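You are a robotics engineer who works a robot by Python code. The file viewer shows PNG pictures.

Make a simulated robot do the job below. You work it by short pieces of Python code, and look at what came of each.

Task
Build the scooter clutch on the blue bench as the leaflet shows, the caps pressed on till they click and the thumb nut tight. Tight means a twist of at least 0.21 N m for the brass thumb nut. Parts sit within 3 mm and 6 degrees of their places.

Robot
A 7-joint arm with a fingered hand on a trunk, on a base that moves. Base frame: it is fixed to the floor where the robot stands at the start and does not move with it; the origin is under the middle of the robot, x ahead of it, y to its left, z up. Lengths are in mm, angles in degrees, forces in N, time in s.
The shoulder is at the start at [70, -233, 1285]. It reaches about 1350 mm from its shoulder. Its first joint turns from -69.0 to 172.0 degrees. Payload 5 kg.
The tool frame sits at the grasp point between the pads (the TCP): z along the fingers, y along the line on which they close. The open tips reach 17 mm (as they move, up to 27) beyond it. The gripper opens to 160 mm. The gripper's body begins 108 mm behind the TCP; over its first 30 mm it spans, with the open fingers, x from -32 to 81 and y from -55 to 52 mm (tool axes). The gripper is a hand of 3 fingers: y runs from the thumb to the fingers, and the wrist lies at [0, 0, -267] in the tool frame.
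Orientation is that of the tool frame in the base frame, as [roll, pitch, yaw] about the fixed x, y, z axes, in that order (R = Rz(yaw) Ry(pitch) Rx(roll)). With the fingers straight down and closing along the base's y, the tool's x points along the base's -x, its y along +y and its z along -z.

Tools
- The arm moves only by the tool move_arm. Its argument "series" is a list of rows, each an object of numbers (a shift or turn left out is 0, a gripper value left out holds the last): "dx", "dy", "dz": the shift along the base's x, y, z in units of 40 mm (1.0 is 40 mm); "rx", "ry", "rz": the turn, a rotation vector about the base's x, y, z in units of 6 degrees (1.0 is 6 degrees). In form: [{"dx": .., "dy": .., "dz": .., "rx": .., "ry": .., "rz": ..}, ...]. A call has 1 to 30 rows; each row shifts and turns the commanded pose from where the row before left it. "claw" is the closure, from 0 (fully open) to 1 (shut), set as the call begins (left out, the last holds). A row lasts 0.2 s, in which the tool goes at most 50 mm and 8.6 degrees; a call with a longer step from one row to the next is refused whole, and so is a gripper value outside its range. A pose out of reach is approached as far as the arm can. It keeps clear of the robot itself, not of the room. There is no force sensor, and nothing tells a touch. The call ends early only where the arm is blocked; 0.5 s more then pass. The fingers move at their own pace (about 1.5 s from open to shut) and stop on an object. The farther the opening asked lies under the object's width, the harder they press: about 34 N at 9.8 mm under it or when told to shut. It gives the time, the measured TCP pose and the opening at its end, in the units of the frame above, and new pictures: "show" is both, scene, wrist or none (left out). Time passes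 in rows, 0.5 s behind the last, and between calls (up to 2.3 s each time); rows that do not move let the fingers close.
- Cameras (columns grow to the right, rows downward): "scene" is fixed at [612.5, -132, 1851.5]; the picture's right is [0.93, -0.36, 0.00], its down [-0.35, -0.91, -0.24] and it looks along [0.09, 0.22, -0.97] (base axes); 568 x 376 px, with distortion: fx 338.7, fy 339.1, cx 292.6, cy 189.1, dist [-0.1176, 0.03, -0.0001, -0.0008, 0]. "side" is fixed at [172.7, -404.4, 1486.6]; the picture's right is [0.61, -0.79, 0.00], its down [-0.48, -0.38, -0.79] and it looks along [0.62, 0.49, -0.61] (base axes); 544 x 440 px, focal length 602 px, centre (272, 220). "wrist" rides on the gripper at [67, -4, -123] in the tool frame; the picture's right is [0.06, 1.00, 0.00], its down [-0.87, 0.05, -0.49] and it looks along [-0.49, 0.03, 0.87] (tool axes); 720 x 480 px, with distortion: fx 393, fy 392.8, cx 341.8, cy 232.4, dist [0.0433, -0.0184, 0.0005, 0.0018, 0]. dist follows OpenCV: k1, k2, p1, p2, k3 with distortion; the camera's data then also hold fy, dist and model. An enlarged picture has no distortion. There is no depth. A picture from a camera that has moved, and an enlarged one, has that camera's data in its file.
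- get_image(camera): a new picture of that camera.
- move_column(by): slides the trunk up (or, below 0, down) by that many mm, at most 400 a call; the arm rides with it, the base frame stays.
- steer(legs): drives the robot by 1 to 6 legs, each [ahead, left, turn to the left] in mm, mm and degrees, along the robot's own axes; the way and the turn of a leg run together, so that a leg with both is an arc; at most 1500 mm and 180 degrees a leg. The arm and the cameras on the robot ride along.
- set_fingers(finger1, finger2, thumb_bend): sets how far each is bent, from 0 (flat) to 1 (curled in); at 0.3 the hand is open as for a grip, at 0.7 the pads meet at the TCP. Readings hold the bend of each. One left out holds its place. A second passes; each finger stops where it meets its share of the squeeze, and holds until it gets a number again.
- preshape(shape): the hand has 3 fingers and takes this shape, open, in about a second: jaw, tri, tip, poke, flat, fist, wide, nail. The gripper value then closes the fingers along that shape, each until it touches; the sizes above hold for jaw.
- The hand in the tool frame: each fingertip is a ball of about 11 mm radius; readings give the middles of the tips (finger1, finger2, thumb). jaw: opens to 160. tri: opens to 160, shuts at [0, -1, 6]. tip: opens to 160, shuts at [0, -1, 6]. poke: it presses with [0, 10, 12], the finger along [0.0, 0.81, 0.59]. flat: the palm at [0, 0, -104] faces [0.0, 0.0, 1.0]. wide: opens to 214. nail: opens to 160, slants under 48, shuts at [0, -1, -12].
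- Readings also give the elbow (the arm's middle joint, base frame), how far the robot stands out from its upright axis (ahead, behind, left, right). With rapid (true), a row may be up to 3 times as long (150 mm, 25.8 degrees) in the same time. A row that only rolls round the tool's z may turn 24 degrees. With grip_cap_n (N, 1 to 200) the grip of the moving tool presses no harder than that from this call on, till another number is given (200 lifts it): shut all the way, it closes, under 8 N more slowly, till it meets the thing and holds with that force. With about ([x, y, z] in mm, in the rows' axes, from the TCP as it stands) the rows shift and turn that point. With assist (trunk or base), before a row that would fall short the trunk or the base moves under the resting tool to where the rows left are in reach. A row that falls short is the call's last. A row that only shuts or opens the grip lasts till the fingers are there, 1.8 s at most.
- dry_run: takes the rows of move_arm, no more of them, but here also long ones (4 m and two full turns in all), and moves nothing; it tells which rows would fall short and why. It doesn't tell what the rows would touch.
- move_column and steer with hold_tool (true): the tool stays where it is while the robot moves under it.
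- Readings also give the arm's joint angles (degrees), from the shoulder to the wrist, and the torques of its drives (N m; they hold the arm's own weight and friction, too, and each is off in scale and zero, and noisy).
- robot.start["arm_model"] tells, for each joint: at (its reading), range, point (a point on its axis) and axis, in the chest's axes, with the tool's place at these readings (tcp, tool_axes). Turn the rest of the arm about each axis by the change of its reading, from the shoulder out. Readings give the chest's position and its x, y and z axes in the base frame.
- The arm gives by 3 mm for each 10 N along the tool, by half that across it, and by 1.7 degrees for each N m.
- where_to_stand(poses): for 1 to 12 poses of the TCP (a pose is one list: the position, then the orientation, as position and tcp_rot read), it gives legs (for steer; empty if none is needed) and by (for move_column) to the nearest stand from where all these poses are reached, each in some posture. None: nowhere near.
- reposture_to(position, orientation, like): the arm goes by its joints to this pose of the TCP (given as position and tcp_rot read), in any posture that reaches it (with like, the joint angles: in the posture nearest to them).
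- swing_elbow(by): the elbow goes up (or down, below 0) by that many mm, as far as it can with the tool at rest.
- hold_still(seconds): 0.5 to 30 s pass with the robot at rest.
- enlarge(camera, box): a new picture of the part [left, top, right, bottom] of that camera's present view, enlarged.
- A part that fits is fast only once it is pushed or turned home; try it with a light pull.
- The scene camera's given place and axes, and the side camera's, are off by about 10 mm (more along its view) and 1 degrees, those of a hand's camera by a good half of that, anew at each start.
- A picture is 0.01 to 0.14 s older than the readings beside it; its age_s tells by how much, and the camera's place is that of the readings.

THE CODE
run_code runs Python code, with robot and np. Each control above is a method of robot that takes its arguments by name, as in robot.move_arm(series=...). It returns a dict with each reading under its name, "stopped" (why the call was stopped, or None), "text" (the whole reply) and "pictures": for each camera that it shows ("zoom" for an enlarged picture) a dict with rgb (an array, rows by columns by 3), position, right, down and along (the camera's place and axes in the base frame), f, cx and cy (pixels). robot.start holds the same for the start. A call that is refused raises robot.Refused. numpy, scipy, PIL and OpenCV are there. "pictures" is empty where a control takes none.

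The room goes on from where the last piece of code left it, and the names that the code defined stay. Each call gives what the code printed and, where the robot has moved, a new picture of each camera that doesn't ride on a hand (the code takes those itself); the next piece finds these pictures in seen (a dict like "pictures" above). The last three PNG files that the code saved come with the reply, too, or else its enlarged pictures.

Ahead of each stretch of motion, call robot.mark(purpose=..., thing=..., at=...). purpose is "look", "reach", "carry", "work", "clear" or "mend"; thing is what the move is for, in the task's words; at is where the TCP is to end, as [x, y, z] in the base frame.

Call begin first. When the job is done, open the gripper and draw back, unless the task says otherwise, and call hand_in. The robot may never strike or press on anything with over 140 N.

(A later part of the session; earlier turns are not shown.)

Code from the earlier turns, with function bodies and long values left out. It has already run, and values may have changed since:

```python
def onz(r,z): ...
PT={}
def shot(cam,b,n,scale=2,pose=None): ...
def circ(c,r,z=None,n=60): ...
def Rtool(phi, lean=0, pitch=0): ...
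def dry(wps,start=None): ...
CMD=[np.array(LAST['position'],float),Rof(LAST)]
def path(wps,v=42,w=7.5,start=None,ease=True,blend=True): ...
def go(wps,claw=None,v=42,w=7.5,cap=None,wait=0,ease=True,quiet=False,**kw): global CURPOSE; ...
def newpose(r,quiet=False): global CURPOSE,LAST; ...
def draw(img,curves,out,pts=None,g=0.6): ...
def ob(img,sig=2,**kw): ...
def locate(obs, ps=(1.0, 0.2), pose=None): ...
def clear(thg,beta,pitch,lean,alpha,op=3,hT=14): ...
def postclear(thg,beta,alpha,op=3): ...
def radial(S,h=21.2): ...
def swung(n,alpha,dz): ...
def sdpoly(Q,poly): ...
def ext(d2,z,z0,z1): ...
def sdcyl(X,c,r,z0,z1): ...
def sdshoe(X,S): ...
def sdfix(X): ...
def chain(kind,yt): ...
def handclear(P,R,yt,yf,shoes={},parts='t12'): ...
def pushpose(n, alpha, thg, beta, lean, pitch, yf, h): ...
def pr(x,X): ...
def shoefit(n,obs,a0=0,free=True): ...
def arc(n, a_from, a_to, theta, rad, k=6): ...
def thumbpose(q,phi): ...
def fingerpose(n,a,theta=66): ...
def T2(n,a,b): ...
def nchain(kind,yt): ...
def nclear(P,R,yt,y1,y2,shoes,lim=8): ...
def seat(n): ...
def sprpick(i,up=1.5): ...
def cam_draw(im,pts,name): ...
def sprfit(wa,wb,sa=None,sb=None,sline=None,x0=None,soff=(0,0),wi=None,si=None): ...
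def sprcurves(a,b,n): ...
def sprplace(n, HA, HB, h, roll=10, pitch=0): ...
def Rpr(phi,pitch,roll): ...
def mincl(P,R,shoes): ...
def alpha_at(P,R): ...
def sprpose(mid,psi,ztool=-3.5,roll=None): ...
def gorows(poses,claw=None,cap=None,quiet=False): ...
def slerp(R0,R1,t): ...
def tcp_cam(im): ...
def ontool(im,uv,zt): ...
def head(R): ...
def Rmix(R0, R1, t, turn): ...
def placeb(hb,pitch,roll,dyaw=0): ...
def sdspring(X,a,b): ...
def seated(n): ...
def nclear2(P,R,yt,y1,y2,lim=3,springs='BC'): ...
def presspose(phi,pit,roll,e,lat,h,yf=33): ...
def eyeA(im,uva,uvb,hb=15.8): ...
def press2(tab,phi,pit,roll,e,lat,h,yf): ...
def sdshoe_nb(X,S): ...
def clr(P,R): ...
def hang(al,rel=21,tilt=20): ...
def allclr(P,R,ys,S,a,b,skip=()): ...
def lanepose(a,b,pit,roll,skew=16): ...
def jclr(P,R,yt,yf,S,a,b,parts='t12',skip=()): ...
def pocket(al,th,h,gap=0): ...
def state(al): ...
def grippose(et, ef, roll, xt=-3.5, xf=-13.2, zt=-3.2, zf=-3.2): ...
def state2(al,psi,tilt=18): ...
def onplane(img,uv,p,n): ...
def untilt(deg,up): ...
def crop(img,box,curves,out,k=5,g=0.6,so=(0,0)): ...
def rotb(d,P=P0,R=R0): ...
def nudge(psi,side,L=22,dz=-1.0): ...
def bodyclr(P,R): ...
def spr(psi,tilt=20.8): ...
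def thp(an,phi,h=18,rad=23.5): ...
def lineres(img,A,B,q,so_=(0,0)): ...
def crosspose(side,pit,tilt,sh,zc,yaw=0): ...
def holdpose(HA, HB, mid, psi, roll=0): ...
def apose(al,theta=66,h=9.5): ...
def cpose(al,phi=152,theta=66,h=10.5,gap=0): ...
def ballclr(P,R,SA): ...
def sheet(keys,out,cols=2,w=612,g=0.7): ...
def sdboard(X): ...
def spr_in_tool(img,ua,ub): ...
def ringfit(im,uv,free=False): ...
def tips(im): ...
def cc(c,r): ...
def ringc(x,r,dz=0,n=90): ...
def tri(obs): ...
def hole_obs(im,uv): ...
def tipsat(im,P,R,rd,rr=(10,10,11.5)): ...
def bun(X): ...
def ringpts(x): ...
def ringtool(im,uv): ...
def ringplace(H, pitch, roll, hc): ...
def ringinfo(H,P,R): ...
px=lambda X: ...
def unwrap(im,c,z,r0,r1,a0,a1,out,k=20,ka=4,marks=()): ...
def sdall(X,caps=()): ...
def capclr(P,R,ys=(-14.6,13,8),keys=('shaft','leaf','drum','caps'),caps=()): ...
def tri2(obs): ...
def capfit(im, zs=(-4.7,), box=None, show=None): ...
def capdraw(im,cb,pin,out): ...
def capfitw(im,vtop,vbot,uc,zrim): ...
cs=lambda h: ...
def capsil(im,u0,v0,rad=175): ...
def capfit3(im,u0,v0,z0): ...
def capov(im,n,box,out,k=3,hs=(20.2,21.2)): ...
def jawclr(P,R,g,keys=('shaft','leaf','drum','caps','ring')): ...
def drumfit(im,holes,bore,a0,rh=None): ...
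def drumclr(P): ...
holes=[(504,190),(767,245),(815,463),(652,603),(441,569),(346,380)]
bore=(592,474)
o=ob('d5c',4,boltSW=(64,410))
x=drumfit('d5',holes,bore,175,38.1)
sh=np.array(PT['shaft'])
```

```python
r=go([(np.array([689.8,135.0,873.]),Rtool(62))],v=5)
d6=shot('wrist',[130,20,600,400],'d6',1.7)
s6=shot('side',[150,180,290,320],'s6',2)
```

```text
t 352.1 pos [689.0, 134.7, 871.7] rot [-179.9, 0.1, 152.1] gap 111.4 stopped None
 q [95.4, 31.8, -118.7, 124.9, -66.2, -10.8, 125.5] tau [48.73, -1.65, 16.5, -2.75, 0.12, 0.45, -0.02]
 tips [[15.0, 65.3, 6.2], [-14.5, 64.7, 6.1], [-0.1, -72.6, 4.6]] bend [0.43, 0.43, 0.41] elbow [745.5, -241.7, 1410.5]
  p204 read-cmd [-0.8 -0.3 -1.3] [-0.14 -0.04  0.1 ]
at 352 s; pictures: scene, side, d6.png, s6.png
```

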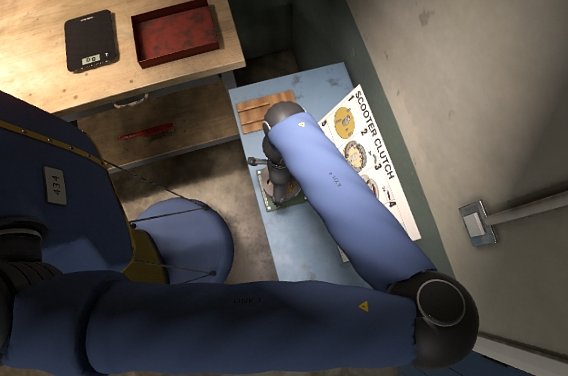

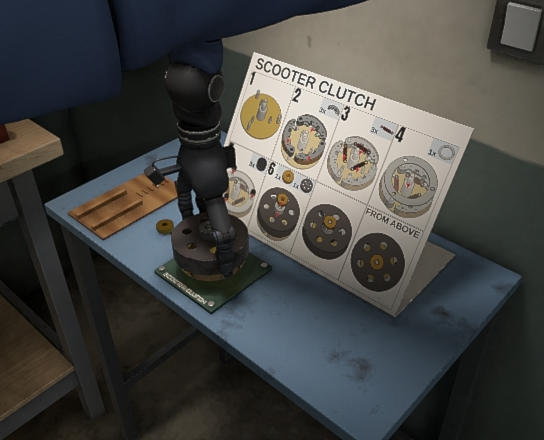

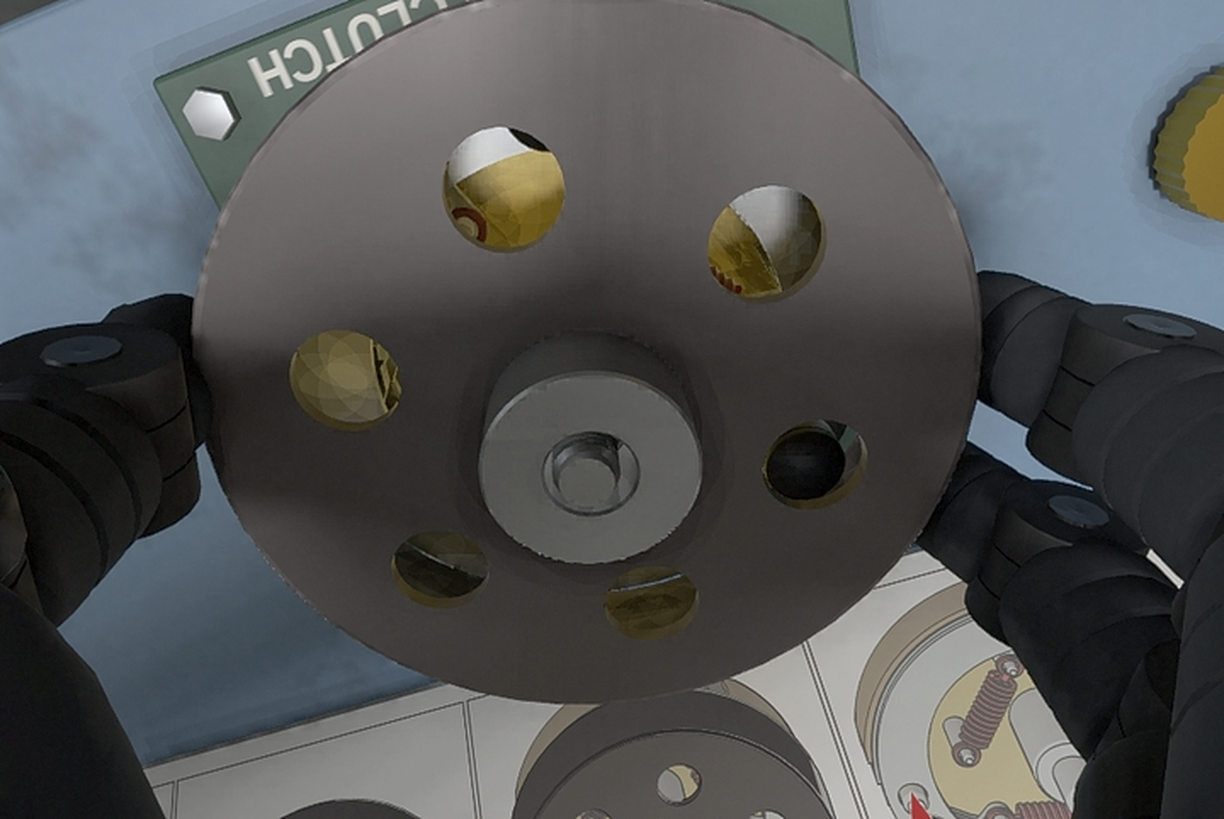

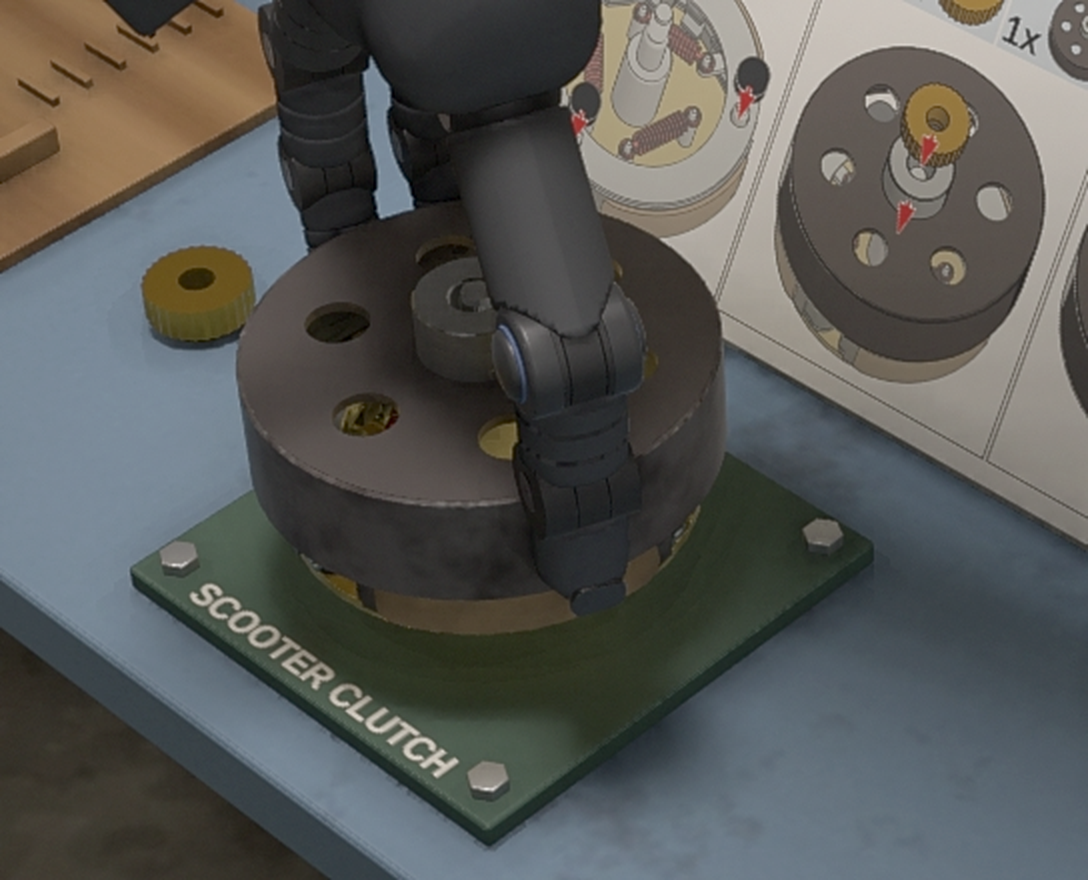

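```python
r=go([(np.array([689.7,134.8,859.0]),Rtool(62))],v=5)
d7=shot('wrist',[130,20,600,400],'d7',1.7)
s7=shot('side',[150,180,290,320],'s7',2)
```

```text
t 353.1 pos [688.1, 137.3, 860.3] rot [180.0, 0.1, 152.1] gap 111.3 stopped None
 q [94.3, 31.7, -119.0, 124.2, -65.7, -11.8, 124.8] tau [45.58, -0.62, 14.65, -2.73, -0.15, 0.21, -0.01]
 tips [[15.0, 66.0, 5.3], [-14.5, 64.7, 6.1], [-0.1, -72.6, 4.6]] bend [0.43, 0.43, 0.41] elbow [745.9, -239.5, 1401.6]
  p205 read-cmd [-1.6  2.5  1.3] [-0.05 -0.09  0.1 ]
at 353 s; pictures: scene, side, d7.png, s7.png
```

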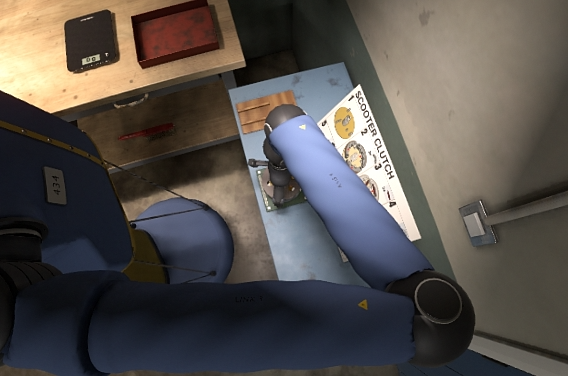

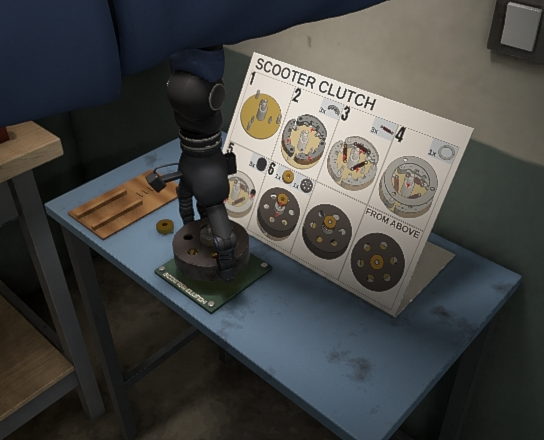

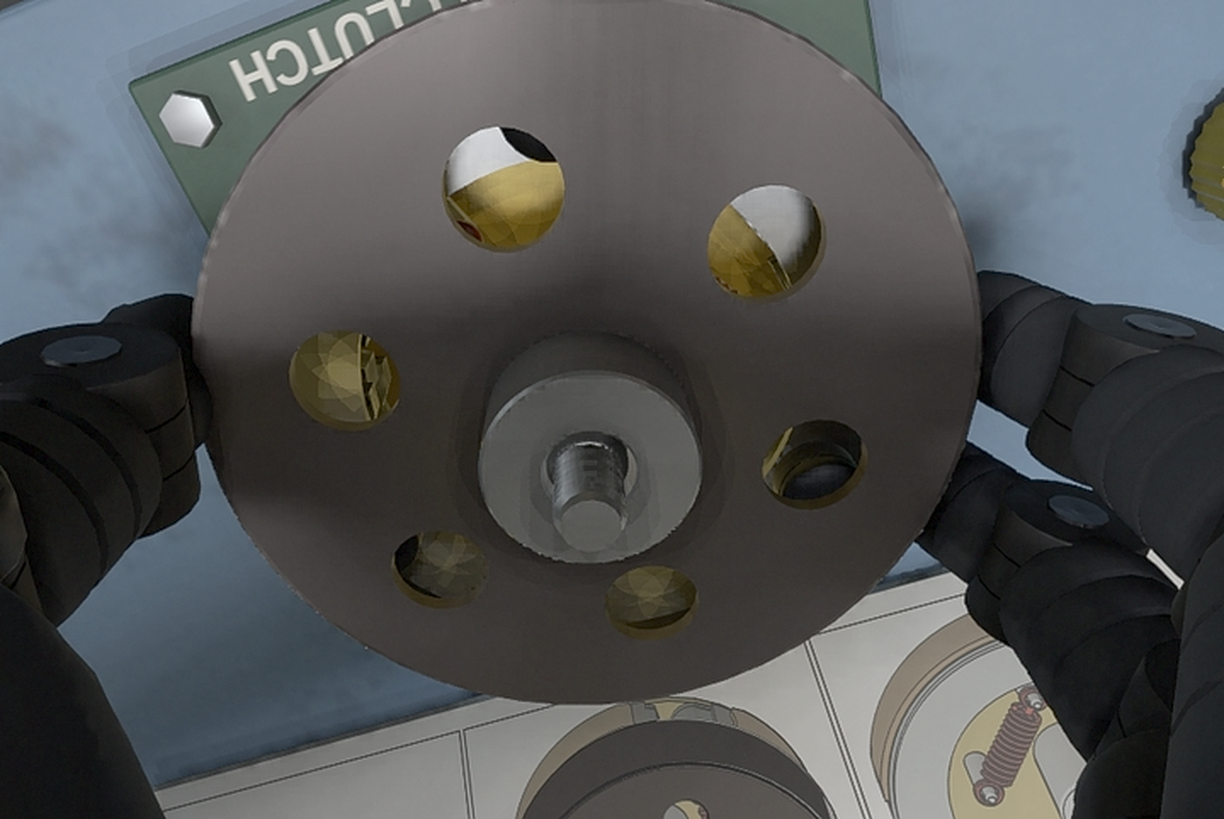

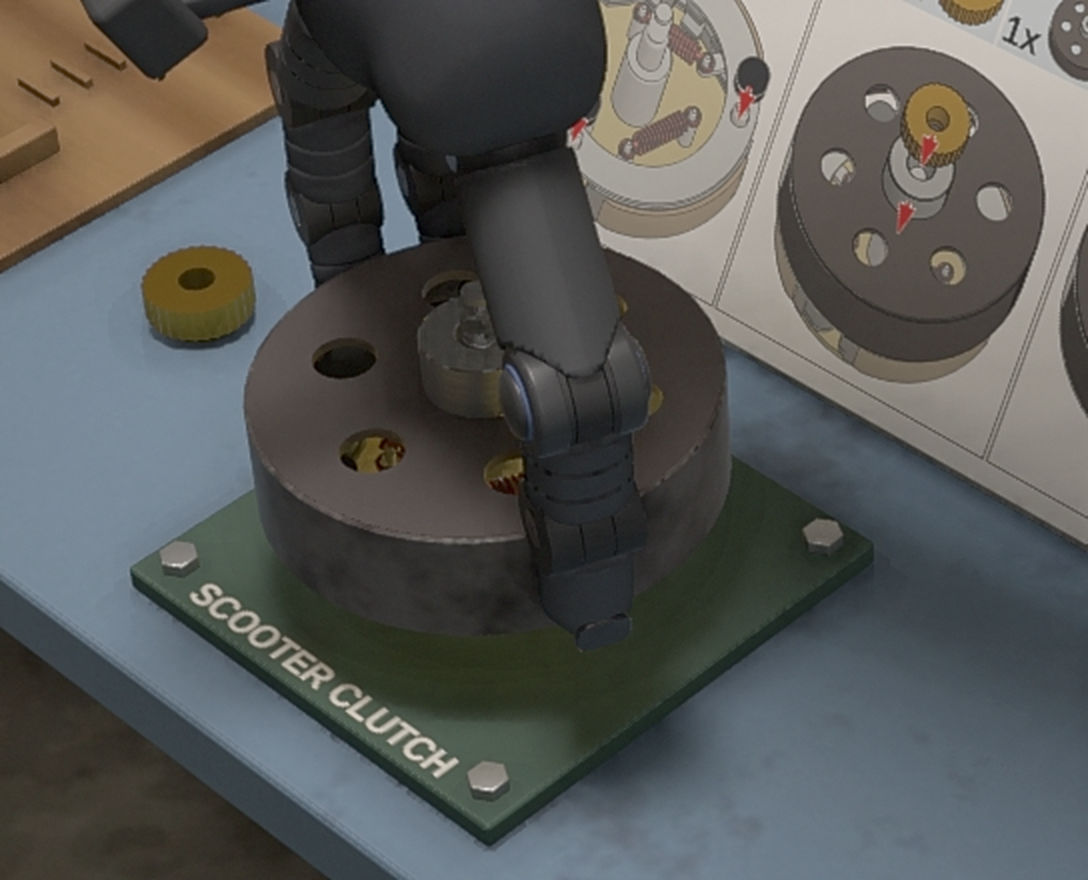

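```python
d7b=shot('wrist',[297,190,417,290],'d7b',1.7)
o=ob('d7',2.5,boltSW=(187,120),shaft=(592,525))
locate(o)
x=drumfit('d7',[(504,190),(767,244),(815,464),(651,603),(440,569),(345,380)],(591,474),175,38.1)
draw('d7b',[circ(sh,4.3),circ(sh-[0,0,14.7],6),ringc(x,6.6,15.5),ringc(x,16,15.5)],'d7o.png')
```

```text
locate [-0.24 -0.04 -0.51  0.02 -0.04  0.01] res [ 0.17  0.14 -0.16 -0.23]
true-cmd (array([-1.84,  2.46,  0.79]), array([-0.03, -0.13,  0.11]))
d7 drum top [687.32 133.75 868.83 174.6   -0.32   0.22] res 0.8 in tool [ 0.88 -1.83 -8.66] axis in tool [-0.    0.01 -1.  ] tcp [688.97 134.96 860.17]
at 353 s; pictures: d7b.png, d7o.png
```

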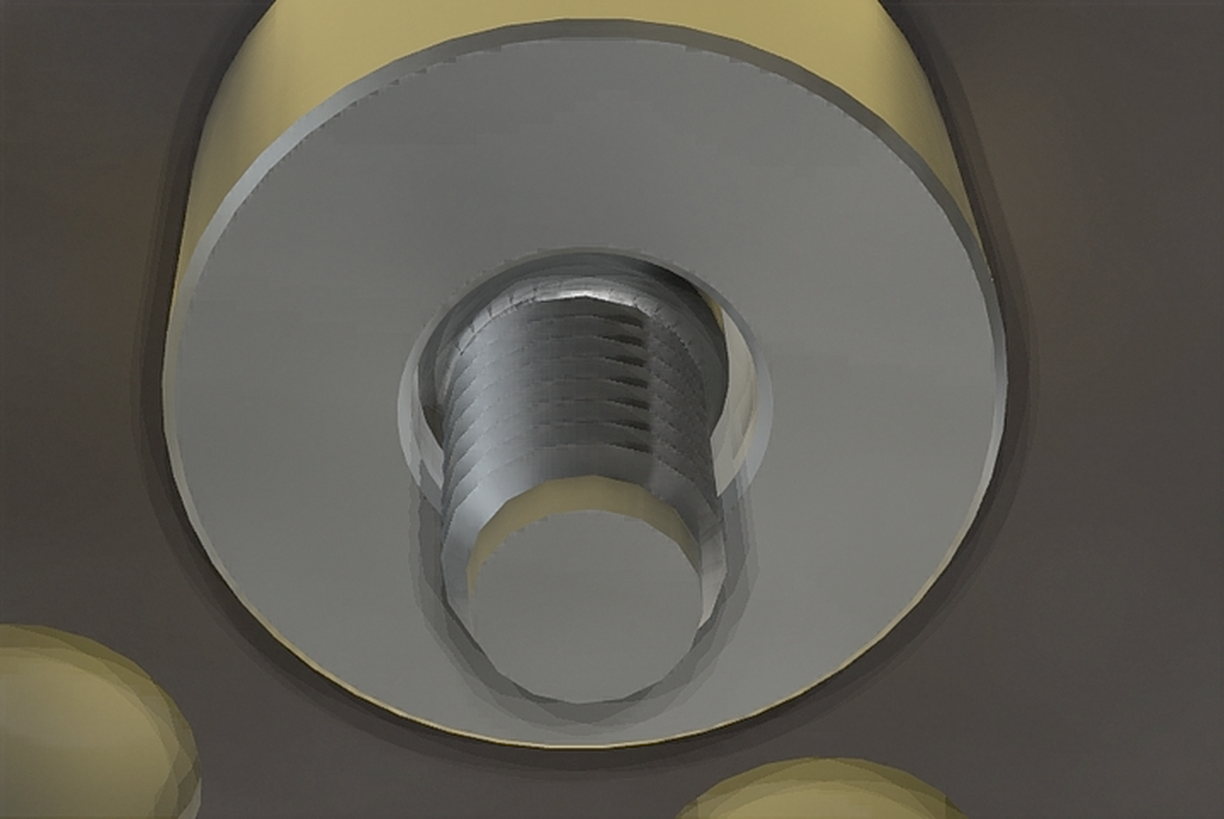

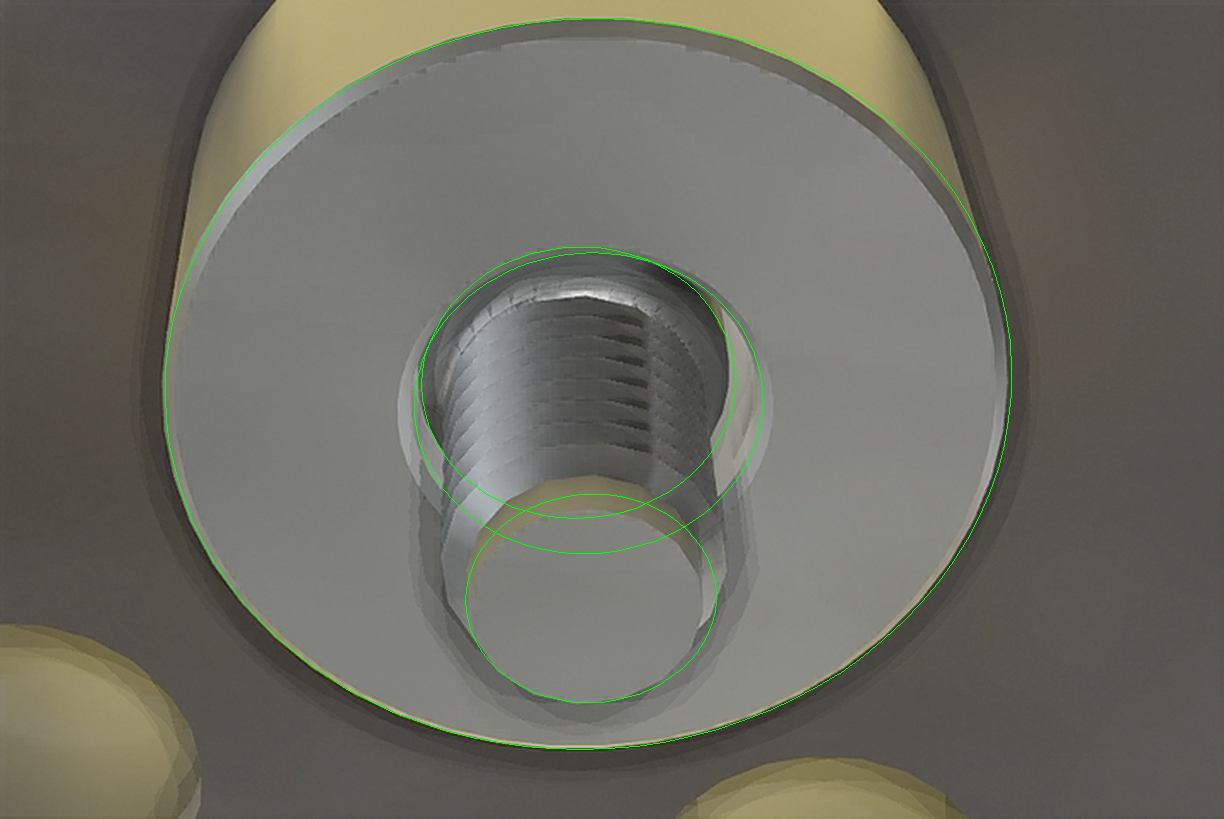

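```python
n1=shot('wrist',[560,40,720,160],'n1',1.7)
n2=shot('side',[150,212,182,240],'n2',2)
print(PT['nut'])
```

```text
[715.94 276.8  815.25]
at 353 s; pictures: n1.png, n2.png
```

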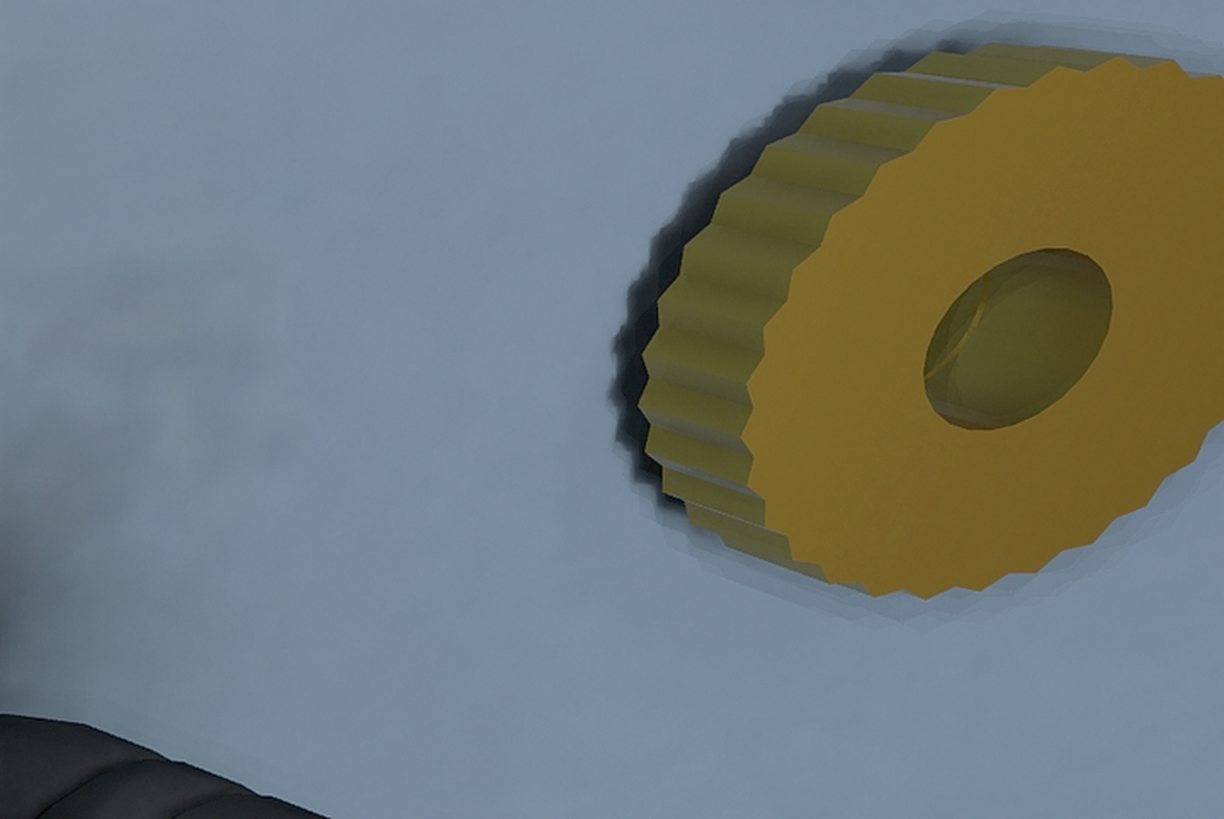

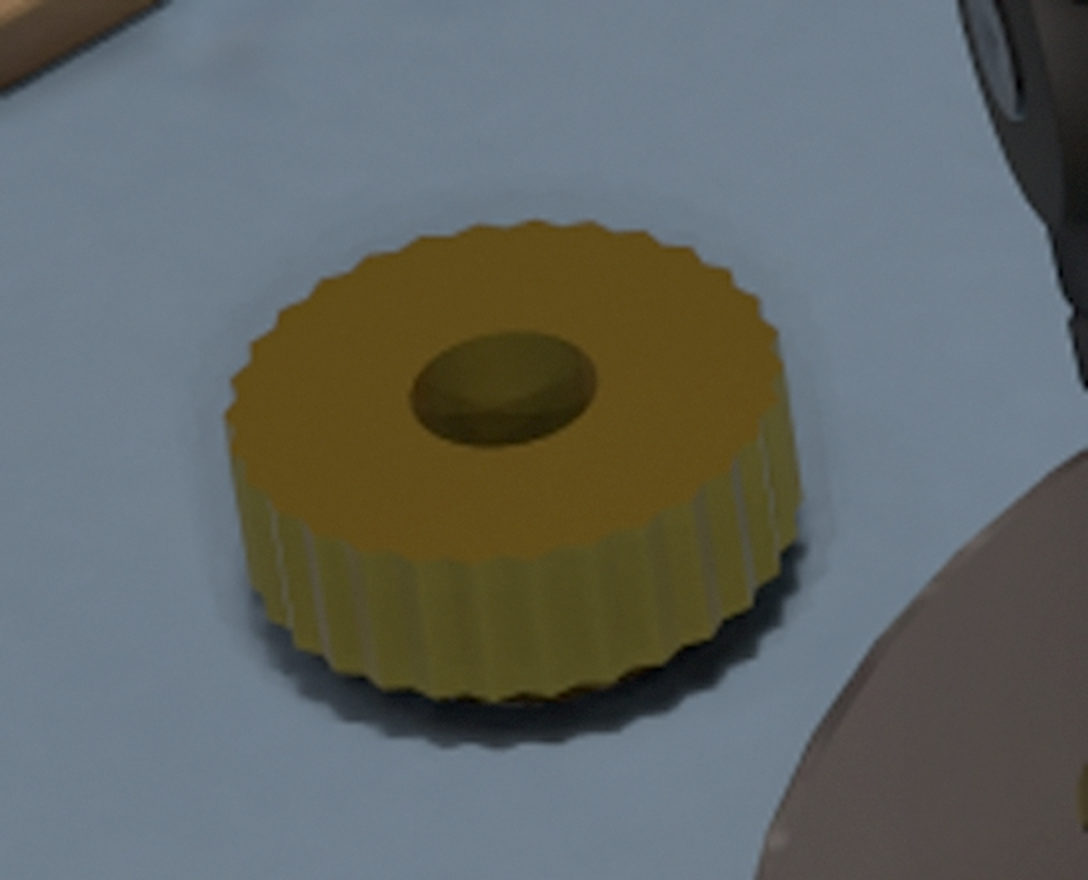

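```python
print(tri2([('n1',(1018,339)),('n2',(503,389)),('d4f',(1058,124))]))
N0=np.array(PT['nut'])
draw('n1',[circ(N0,17.5),circ(N0,5.7),circ(N0-[0,0,11],17.5),circ(N0-[0,0,14.4],13)],'n1o.png')
draw('n2',[circ(N0,17.5),circ(N0,5.7),circ(N0-[0,0,11],17.5),circ(N0-[0,0,14.4],13)],'n2o.png')
```

```text
Traceback (most recent call last):
  File "code354", line 2, in <module>
    print(tri2([('n1',(1018,339)),('n2',(503,389)),('d4f',(1058,124))]))
          ~~~~^^^^^^^^^^^^^^^^^^^^^^^^^^^^^^^^^^^^^^^^^^^^^^^^^^^^^^^^^
  File "code295", line 4, in tri2
    for im,u,v in obs:
        ^^^^^^
ValueError: not enough values to unpack (expected 3, got 2)
at 353 s; pictures: none, as the robot has not moved
```

```python
print(tri2([('n1',1018,339),('n2',503,389),('d4f',1058,124)]))
N0=np.array(PT['nut'])
draw('n1',[circ(N0,17.5),circ(N0,5.7),circ(N0-[0,0,11],17.5),circ(N0-[0,0,14.4],13)],'n1o.png')
draw('n2',[circ(N0,17.5),circ(N0,5.7),circ(N0-[0,0,11],17.5),circ(N0-[0,0,14.4],13)],'n2o.png')
```

```text
(array([715.94, 277.09, 814.88]), [array([3.9, 1.7]), array([1.8, 1.4]), array([-0.2, -0.5])])
at 353 s; pictures: n1o.png, n2o.png
```

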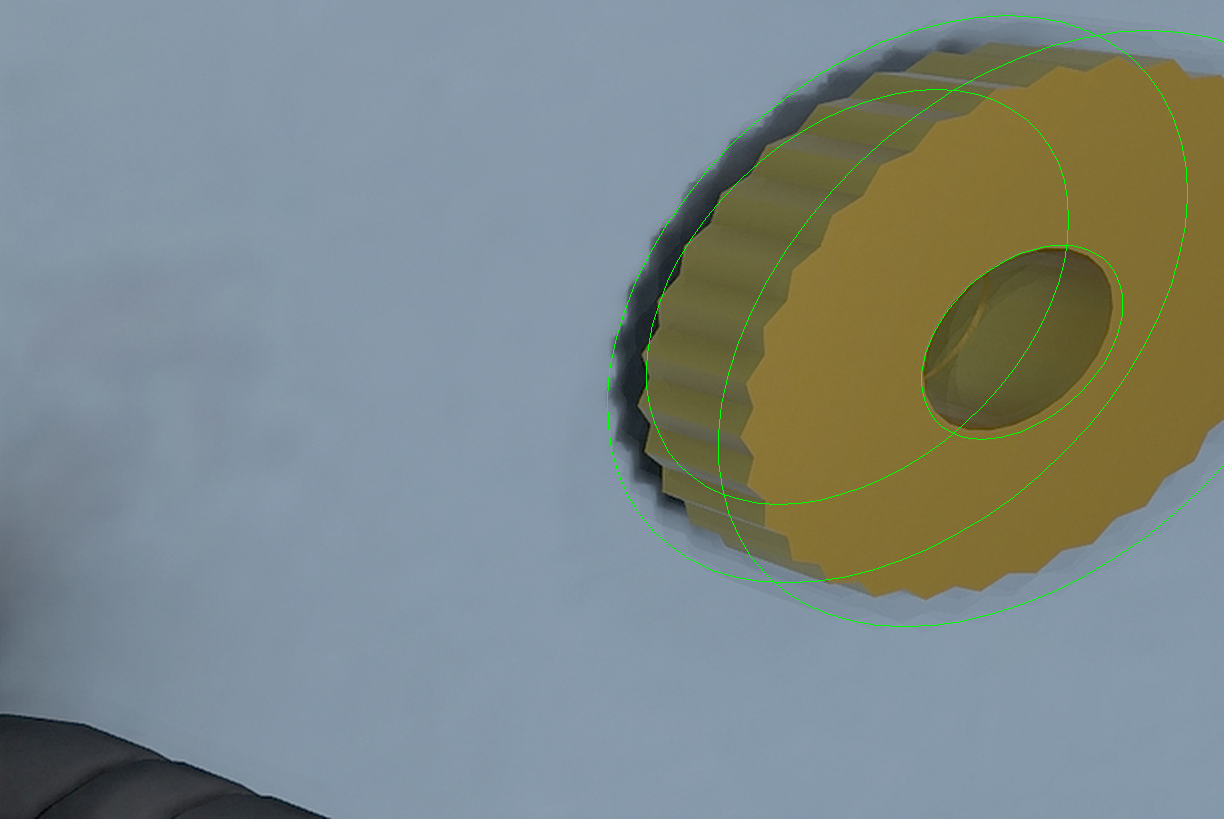

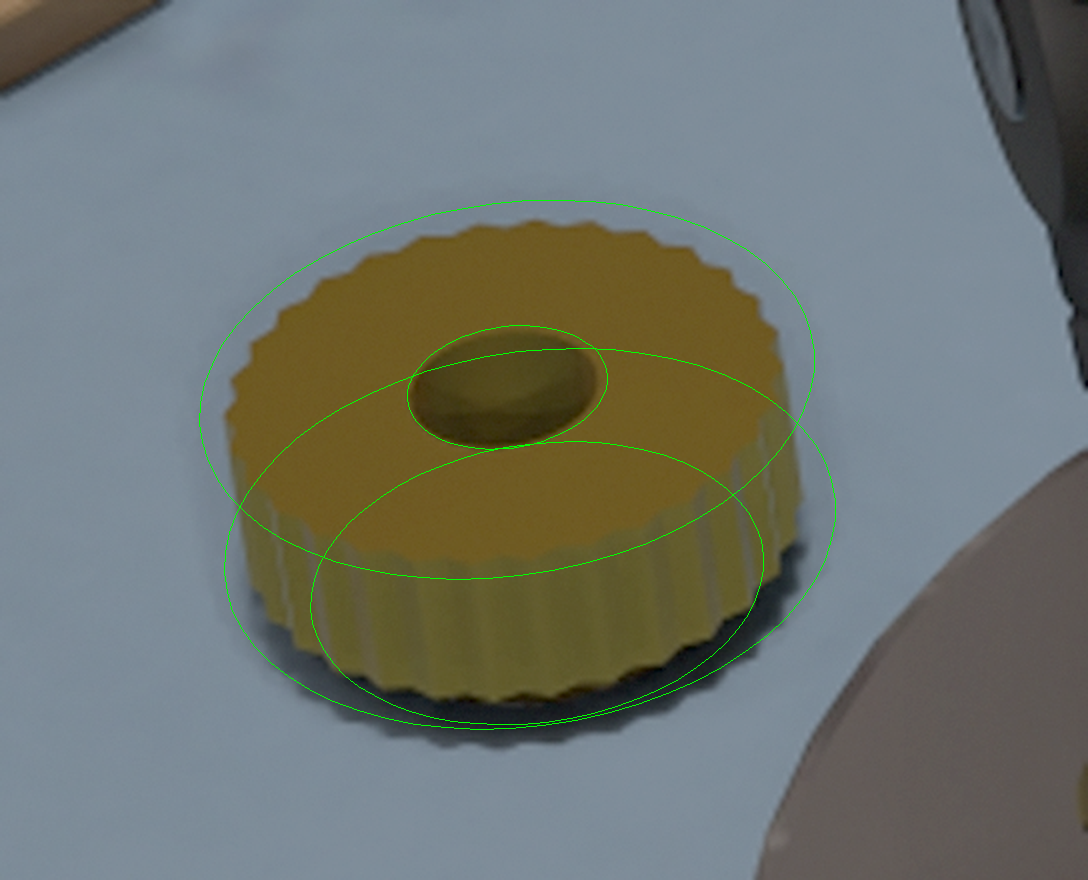

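```python
PT['nut']=np.array([715.94,277.0,814.9])
robot.mark(purpose='clear',thing='drum',at=[689.7,134.8,905])
r=robot.preshape(shape='jaw'); newpose(r)
print(r['position'],r['fingertips'],r['finger_gap'])
d8=shot('wrist',[130,20,600,400],'d8',1.7)
N0=PT['nut']
def tgt(phi,c,off=2.2): # TCP xy so that a thing at tool y=off is over c
    return np.array(c[:2])-off*np.array([np.cos(np.radians(phi)),np.sin(np.radians(phi))])
pn=tgt(200,N0)+[1.0,-0.5]
wps=[(np.array([689.7,135,905.]),Rtool(80)),(np.array([694,160,932.]),Rtool(110)),(np.array([712,255,928.]),Rtool(165)),(np.array([pn[0],pn[1],878.]),Rtool(200))]
ps=path(wps,v=35,w=8.2)
for P,R in ps:
    j=jawclr(P,R,160)
    print(P.round(0), {k:float(np.round(v,0)) for k,v in j.items()})
print(dry(wps)['text'])
```

```text
t 354.0 pos [688.3, 136.4, 856.8] rot [-179.9, 0.1, 152.1] gap 158.8 stopped None
 q [94.1, 31.6, -119.0, 124.0, -65.7, -11.9, 124.8] tau [46.02, -1.11, 14.62, -2.34, 0.02, 0.38, -0.03]
 tips [[14.1, 90.4, 6.4], [-15.0, 90.6, 7.2], [-0.3, -91.0, 4.8]] bend [0.3, 0.3, 0.32] elbow [746.4, -241.5, 1400.4]
  p206 read-cmd [-1.4  1.6 -2.2] [-0.14 -0.04  0.1 ]
[688.3, 136.4, 856.8] [[14.1, 90.4, 6.4], [-15.0, 90.6, 7.2], [-0.3, -91.0, 4.8]] 158.8
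[690. 135. 869.] {'tring': 23.0, '1ring': 27.0}
[690. 135. 889.] {'tring': 33.0, '1ring': 36.0}
[690. 137. 907.] {'tcaps': 45.0, 'tring': 45.0}
[691. 143. 914.] {'tcaps': 44.0, 'tring': 49.0}
[692. 150. 921.] {'tcaps': 47.0, 'tring': 53.0}
[693. 156. 928.] {'tcaps': 53.0, 'tring': 59.0}
[695. 166. 932.] {'tshaft': 58.0, 'tcaps': 59.0}
[698. 180. 931.] {'tshaft': 57.0, 'tring': 61.0}
[700. 194. 931.] {'tring': 62.0, 'tshaft': 62.0}
[703. 208. 930.] {'tring': 64.0, 'tleaf': 66.0}
[706. 221. 929.] {'tleaf': 58.0, 'tcaps': 70.0}
[708. 235. 929.] {'tleaf': 51.0, 'tcaps': 80.0}
[711. 249. 928.] {'tleaf': 46.0, 'tcaps': 95.0}
[713. 258. 922.] {'tleaf': 40.0, '1ring': 94.0}
[714. 263. 910.] {'tleaf': 33.0, '1ring': 81.0}
[716. 268. 899.] {'tleaf': 26.0, '1ring': 68.0}
[718. 273. 888.] {'tleaf': 26.0, '1ring': 55.0}
[719. 276. 881.] {'tleaf': 30.0, '1ring': 48.0}
[719. 277. 878.] {'tleaf': 34.0, '1ring': 45.0}
every row is in reach
fingertips at the last pose, as now bent (base frame): [[638.0, 234.0, 870.0], [628.0, 262.0, 870.0], [802.0, 309.0, 872.0]]
every row is in reach
fingertips at the last pose, as now bent (base frame): [[638.0, 234.0, 870.0], [628.0, 262.0, 870.0], [802.0, 309.0, 872.0]]
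at 354 s; pictures: scene, side, d8.png
```

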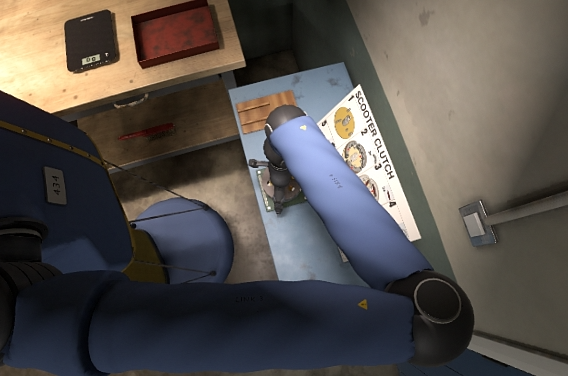

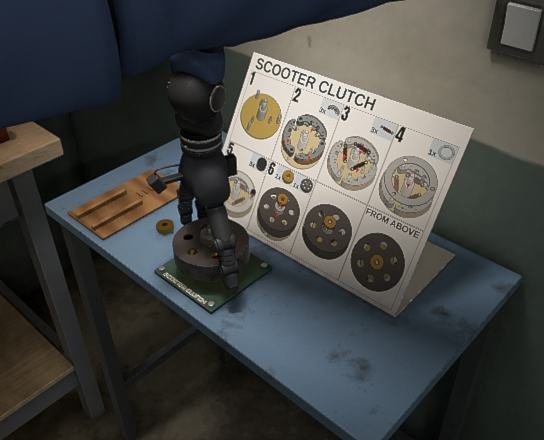

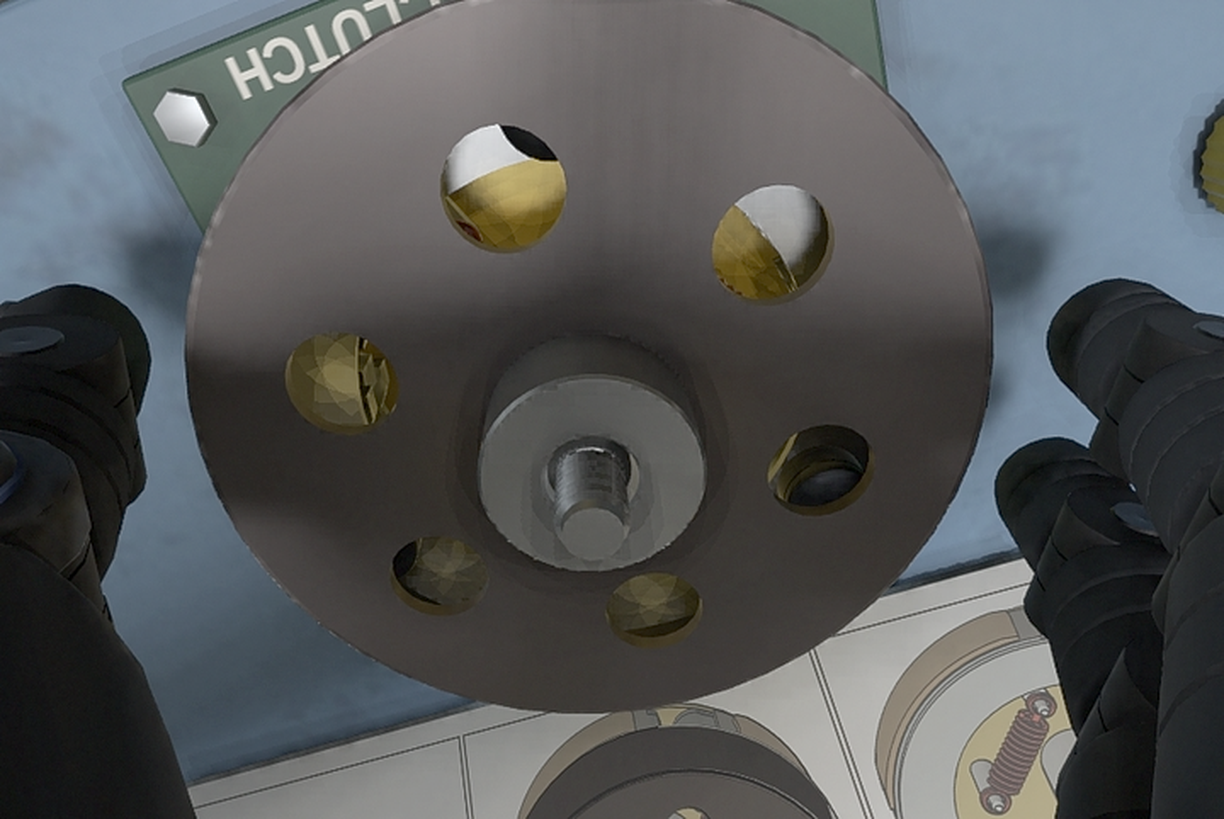

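```python
robot.mark(purpose='reach',thing='thumb nut',at=[718,277.7,820.5])
r=go(wps,claw=1-150/160,v=35,w=8.2)
n3=shot('wrist',[130,20,600,400],'n3',1.7)
s8=shot('side',[110,150,290,320],'s8',2)
```

```text
t 358.3 pos [718.2, 278.6, 876.1] rot [179.9, 0.2, -70.0] gap 150.5 stopped None
 q [100.6, 14.4, -122.8, 114.2, -58.3, -2.5, -6.2] tau [50.41, 0.26, 15.27, -4.92, 0.15, 0.29, 0.04]
 tips [[15.9, 85.4, 6.5], [-15.3, 86.4, 7.1], [0.1, -88.4, 5.1]] bend [0.33, 0.33, 0.32] elbow [775.3, -77.8, 1463.6]
  p207 read-cmd [-0.81  1.35 -1.9 ] [0.15 0.16 0.  ]
at 358 s; pictures: scene, side, n3.png, s8.png
```

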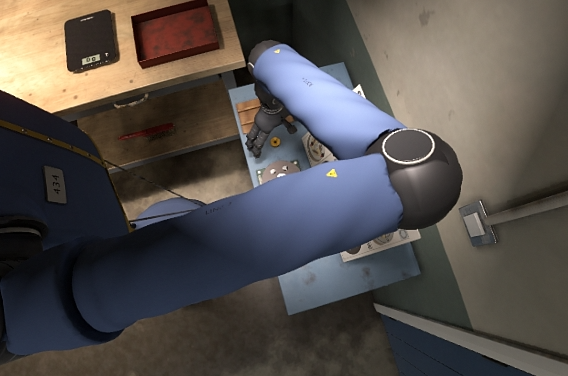

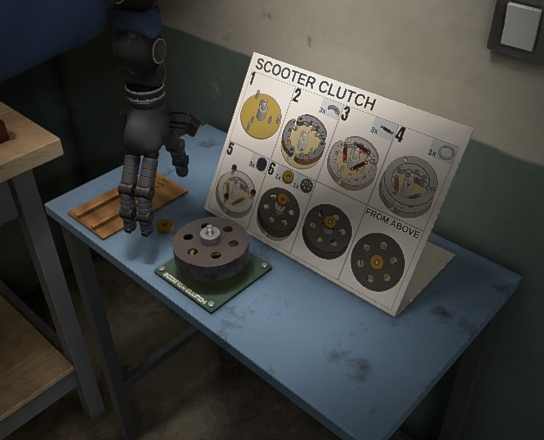

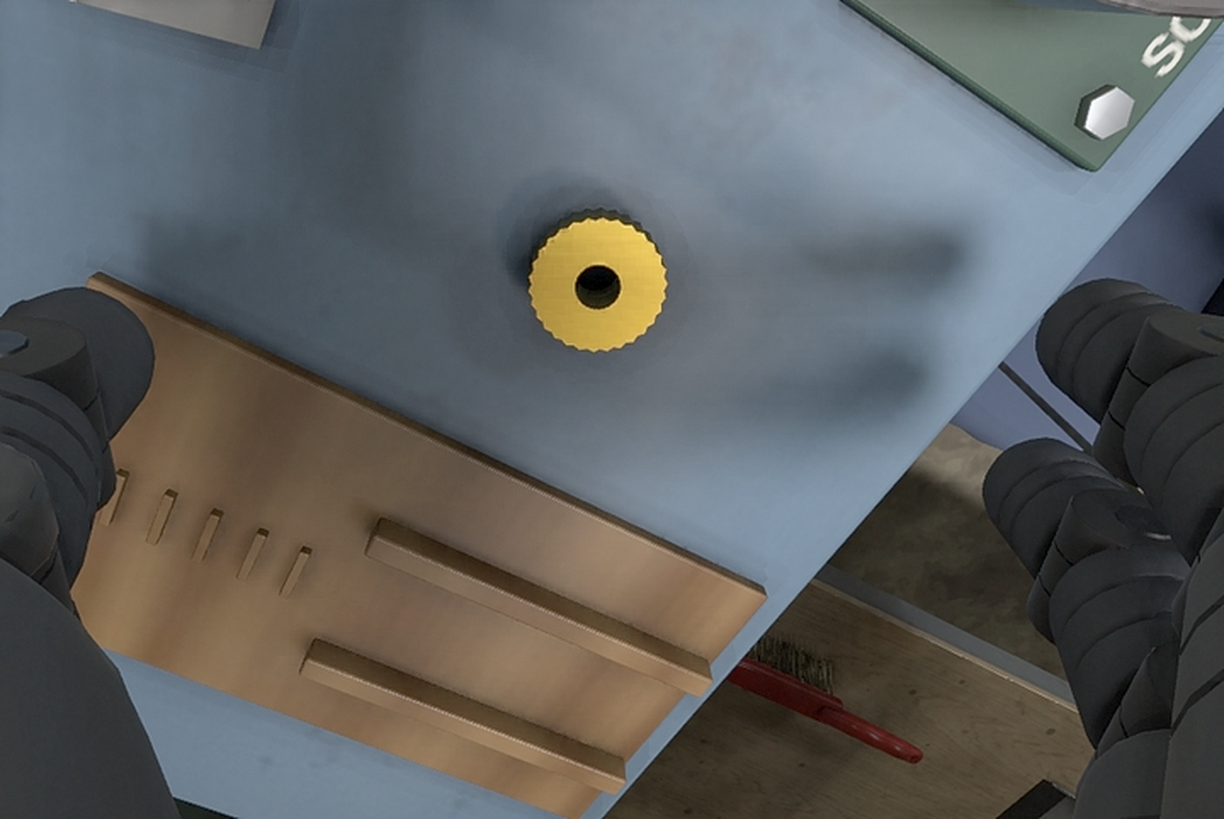

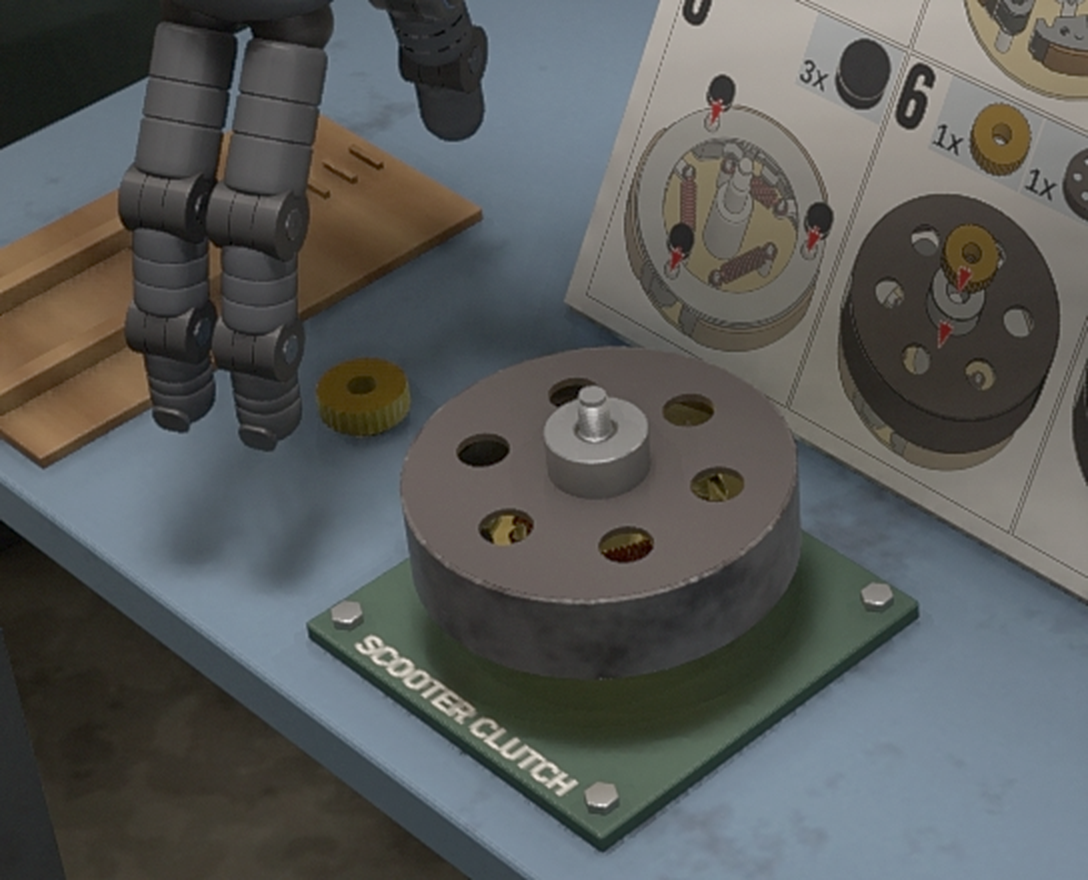

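```python
o=ob('n3',2,boltNW=(1108,112),nut=(598,286))
locate(o)
P,R=tcp_cam('n3'); print(P, R.T@(PT['nut']-P))
print(onz('n3',598,286,814.9) if onz.__code__.co_argcount==4 else onz('n3',(598,286),814.9))
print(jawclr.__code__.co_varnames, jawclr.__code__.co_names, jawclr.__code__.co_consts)
```

```text
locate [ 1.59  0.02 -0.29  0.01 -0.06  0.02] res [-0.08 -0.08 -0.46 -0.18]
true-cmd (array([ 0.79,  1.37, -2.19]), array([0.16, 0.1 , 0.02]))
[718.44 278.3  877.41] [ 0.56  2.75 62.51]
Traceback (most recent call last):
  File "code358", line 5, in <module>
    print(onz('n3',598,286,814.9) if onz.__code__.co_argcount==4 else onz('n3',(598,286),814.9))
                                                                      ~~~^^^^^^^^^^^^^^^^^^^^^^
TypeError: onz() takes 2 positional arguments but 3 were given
at 358 s; pictures: none, as the robot has not moved
```

```python
d=R@np.array([0.56,0.55,0]); p=CMD[0]+[d[0],d[1],0]
print(p)
r=go([(np.array([p[0],p[1],823.0]),Rtool(200))],claw=1-44/160,v=8)
n4=shot('wrist',[250,130,460,270],'n4',1.7)
s9=shot('side',[135,195,195,245],'s9',2)
```

```text
[718.68 276.54 878.  ]
t 360.6 pos [718.9, 277.8, 821.8] rot [179.9, 0.2, -70.0] gap 44.3 stopped None
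 q [96.0, 13.4, -125.2, 110.9, -56.2, -6.1, -8.3] tau [50.16, 0.38, 15.22, -3.74, 0.17, 0.29, 0.06]
 tips [[15.3, 29.0, 6.3], [-14.9, 29.3, 5.7], [-0.2, -35.4, 3.9]] bend [0.61, 0.61, 0.58] elbow [782.9, -67.2, 1422.5]
  p208 read-cmd [ 0.22  1.26 -1.2 ] [0.15 0.16 0.  ]
at 361 s; pictures: scene, side, n4.png, s9.png
```

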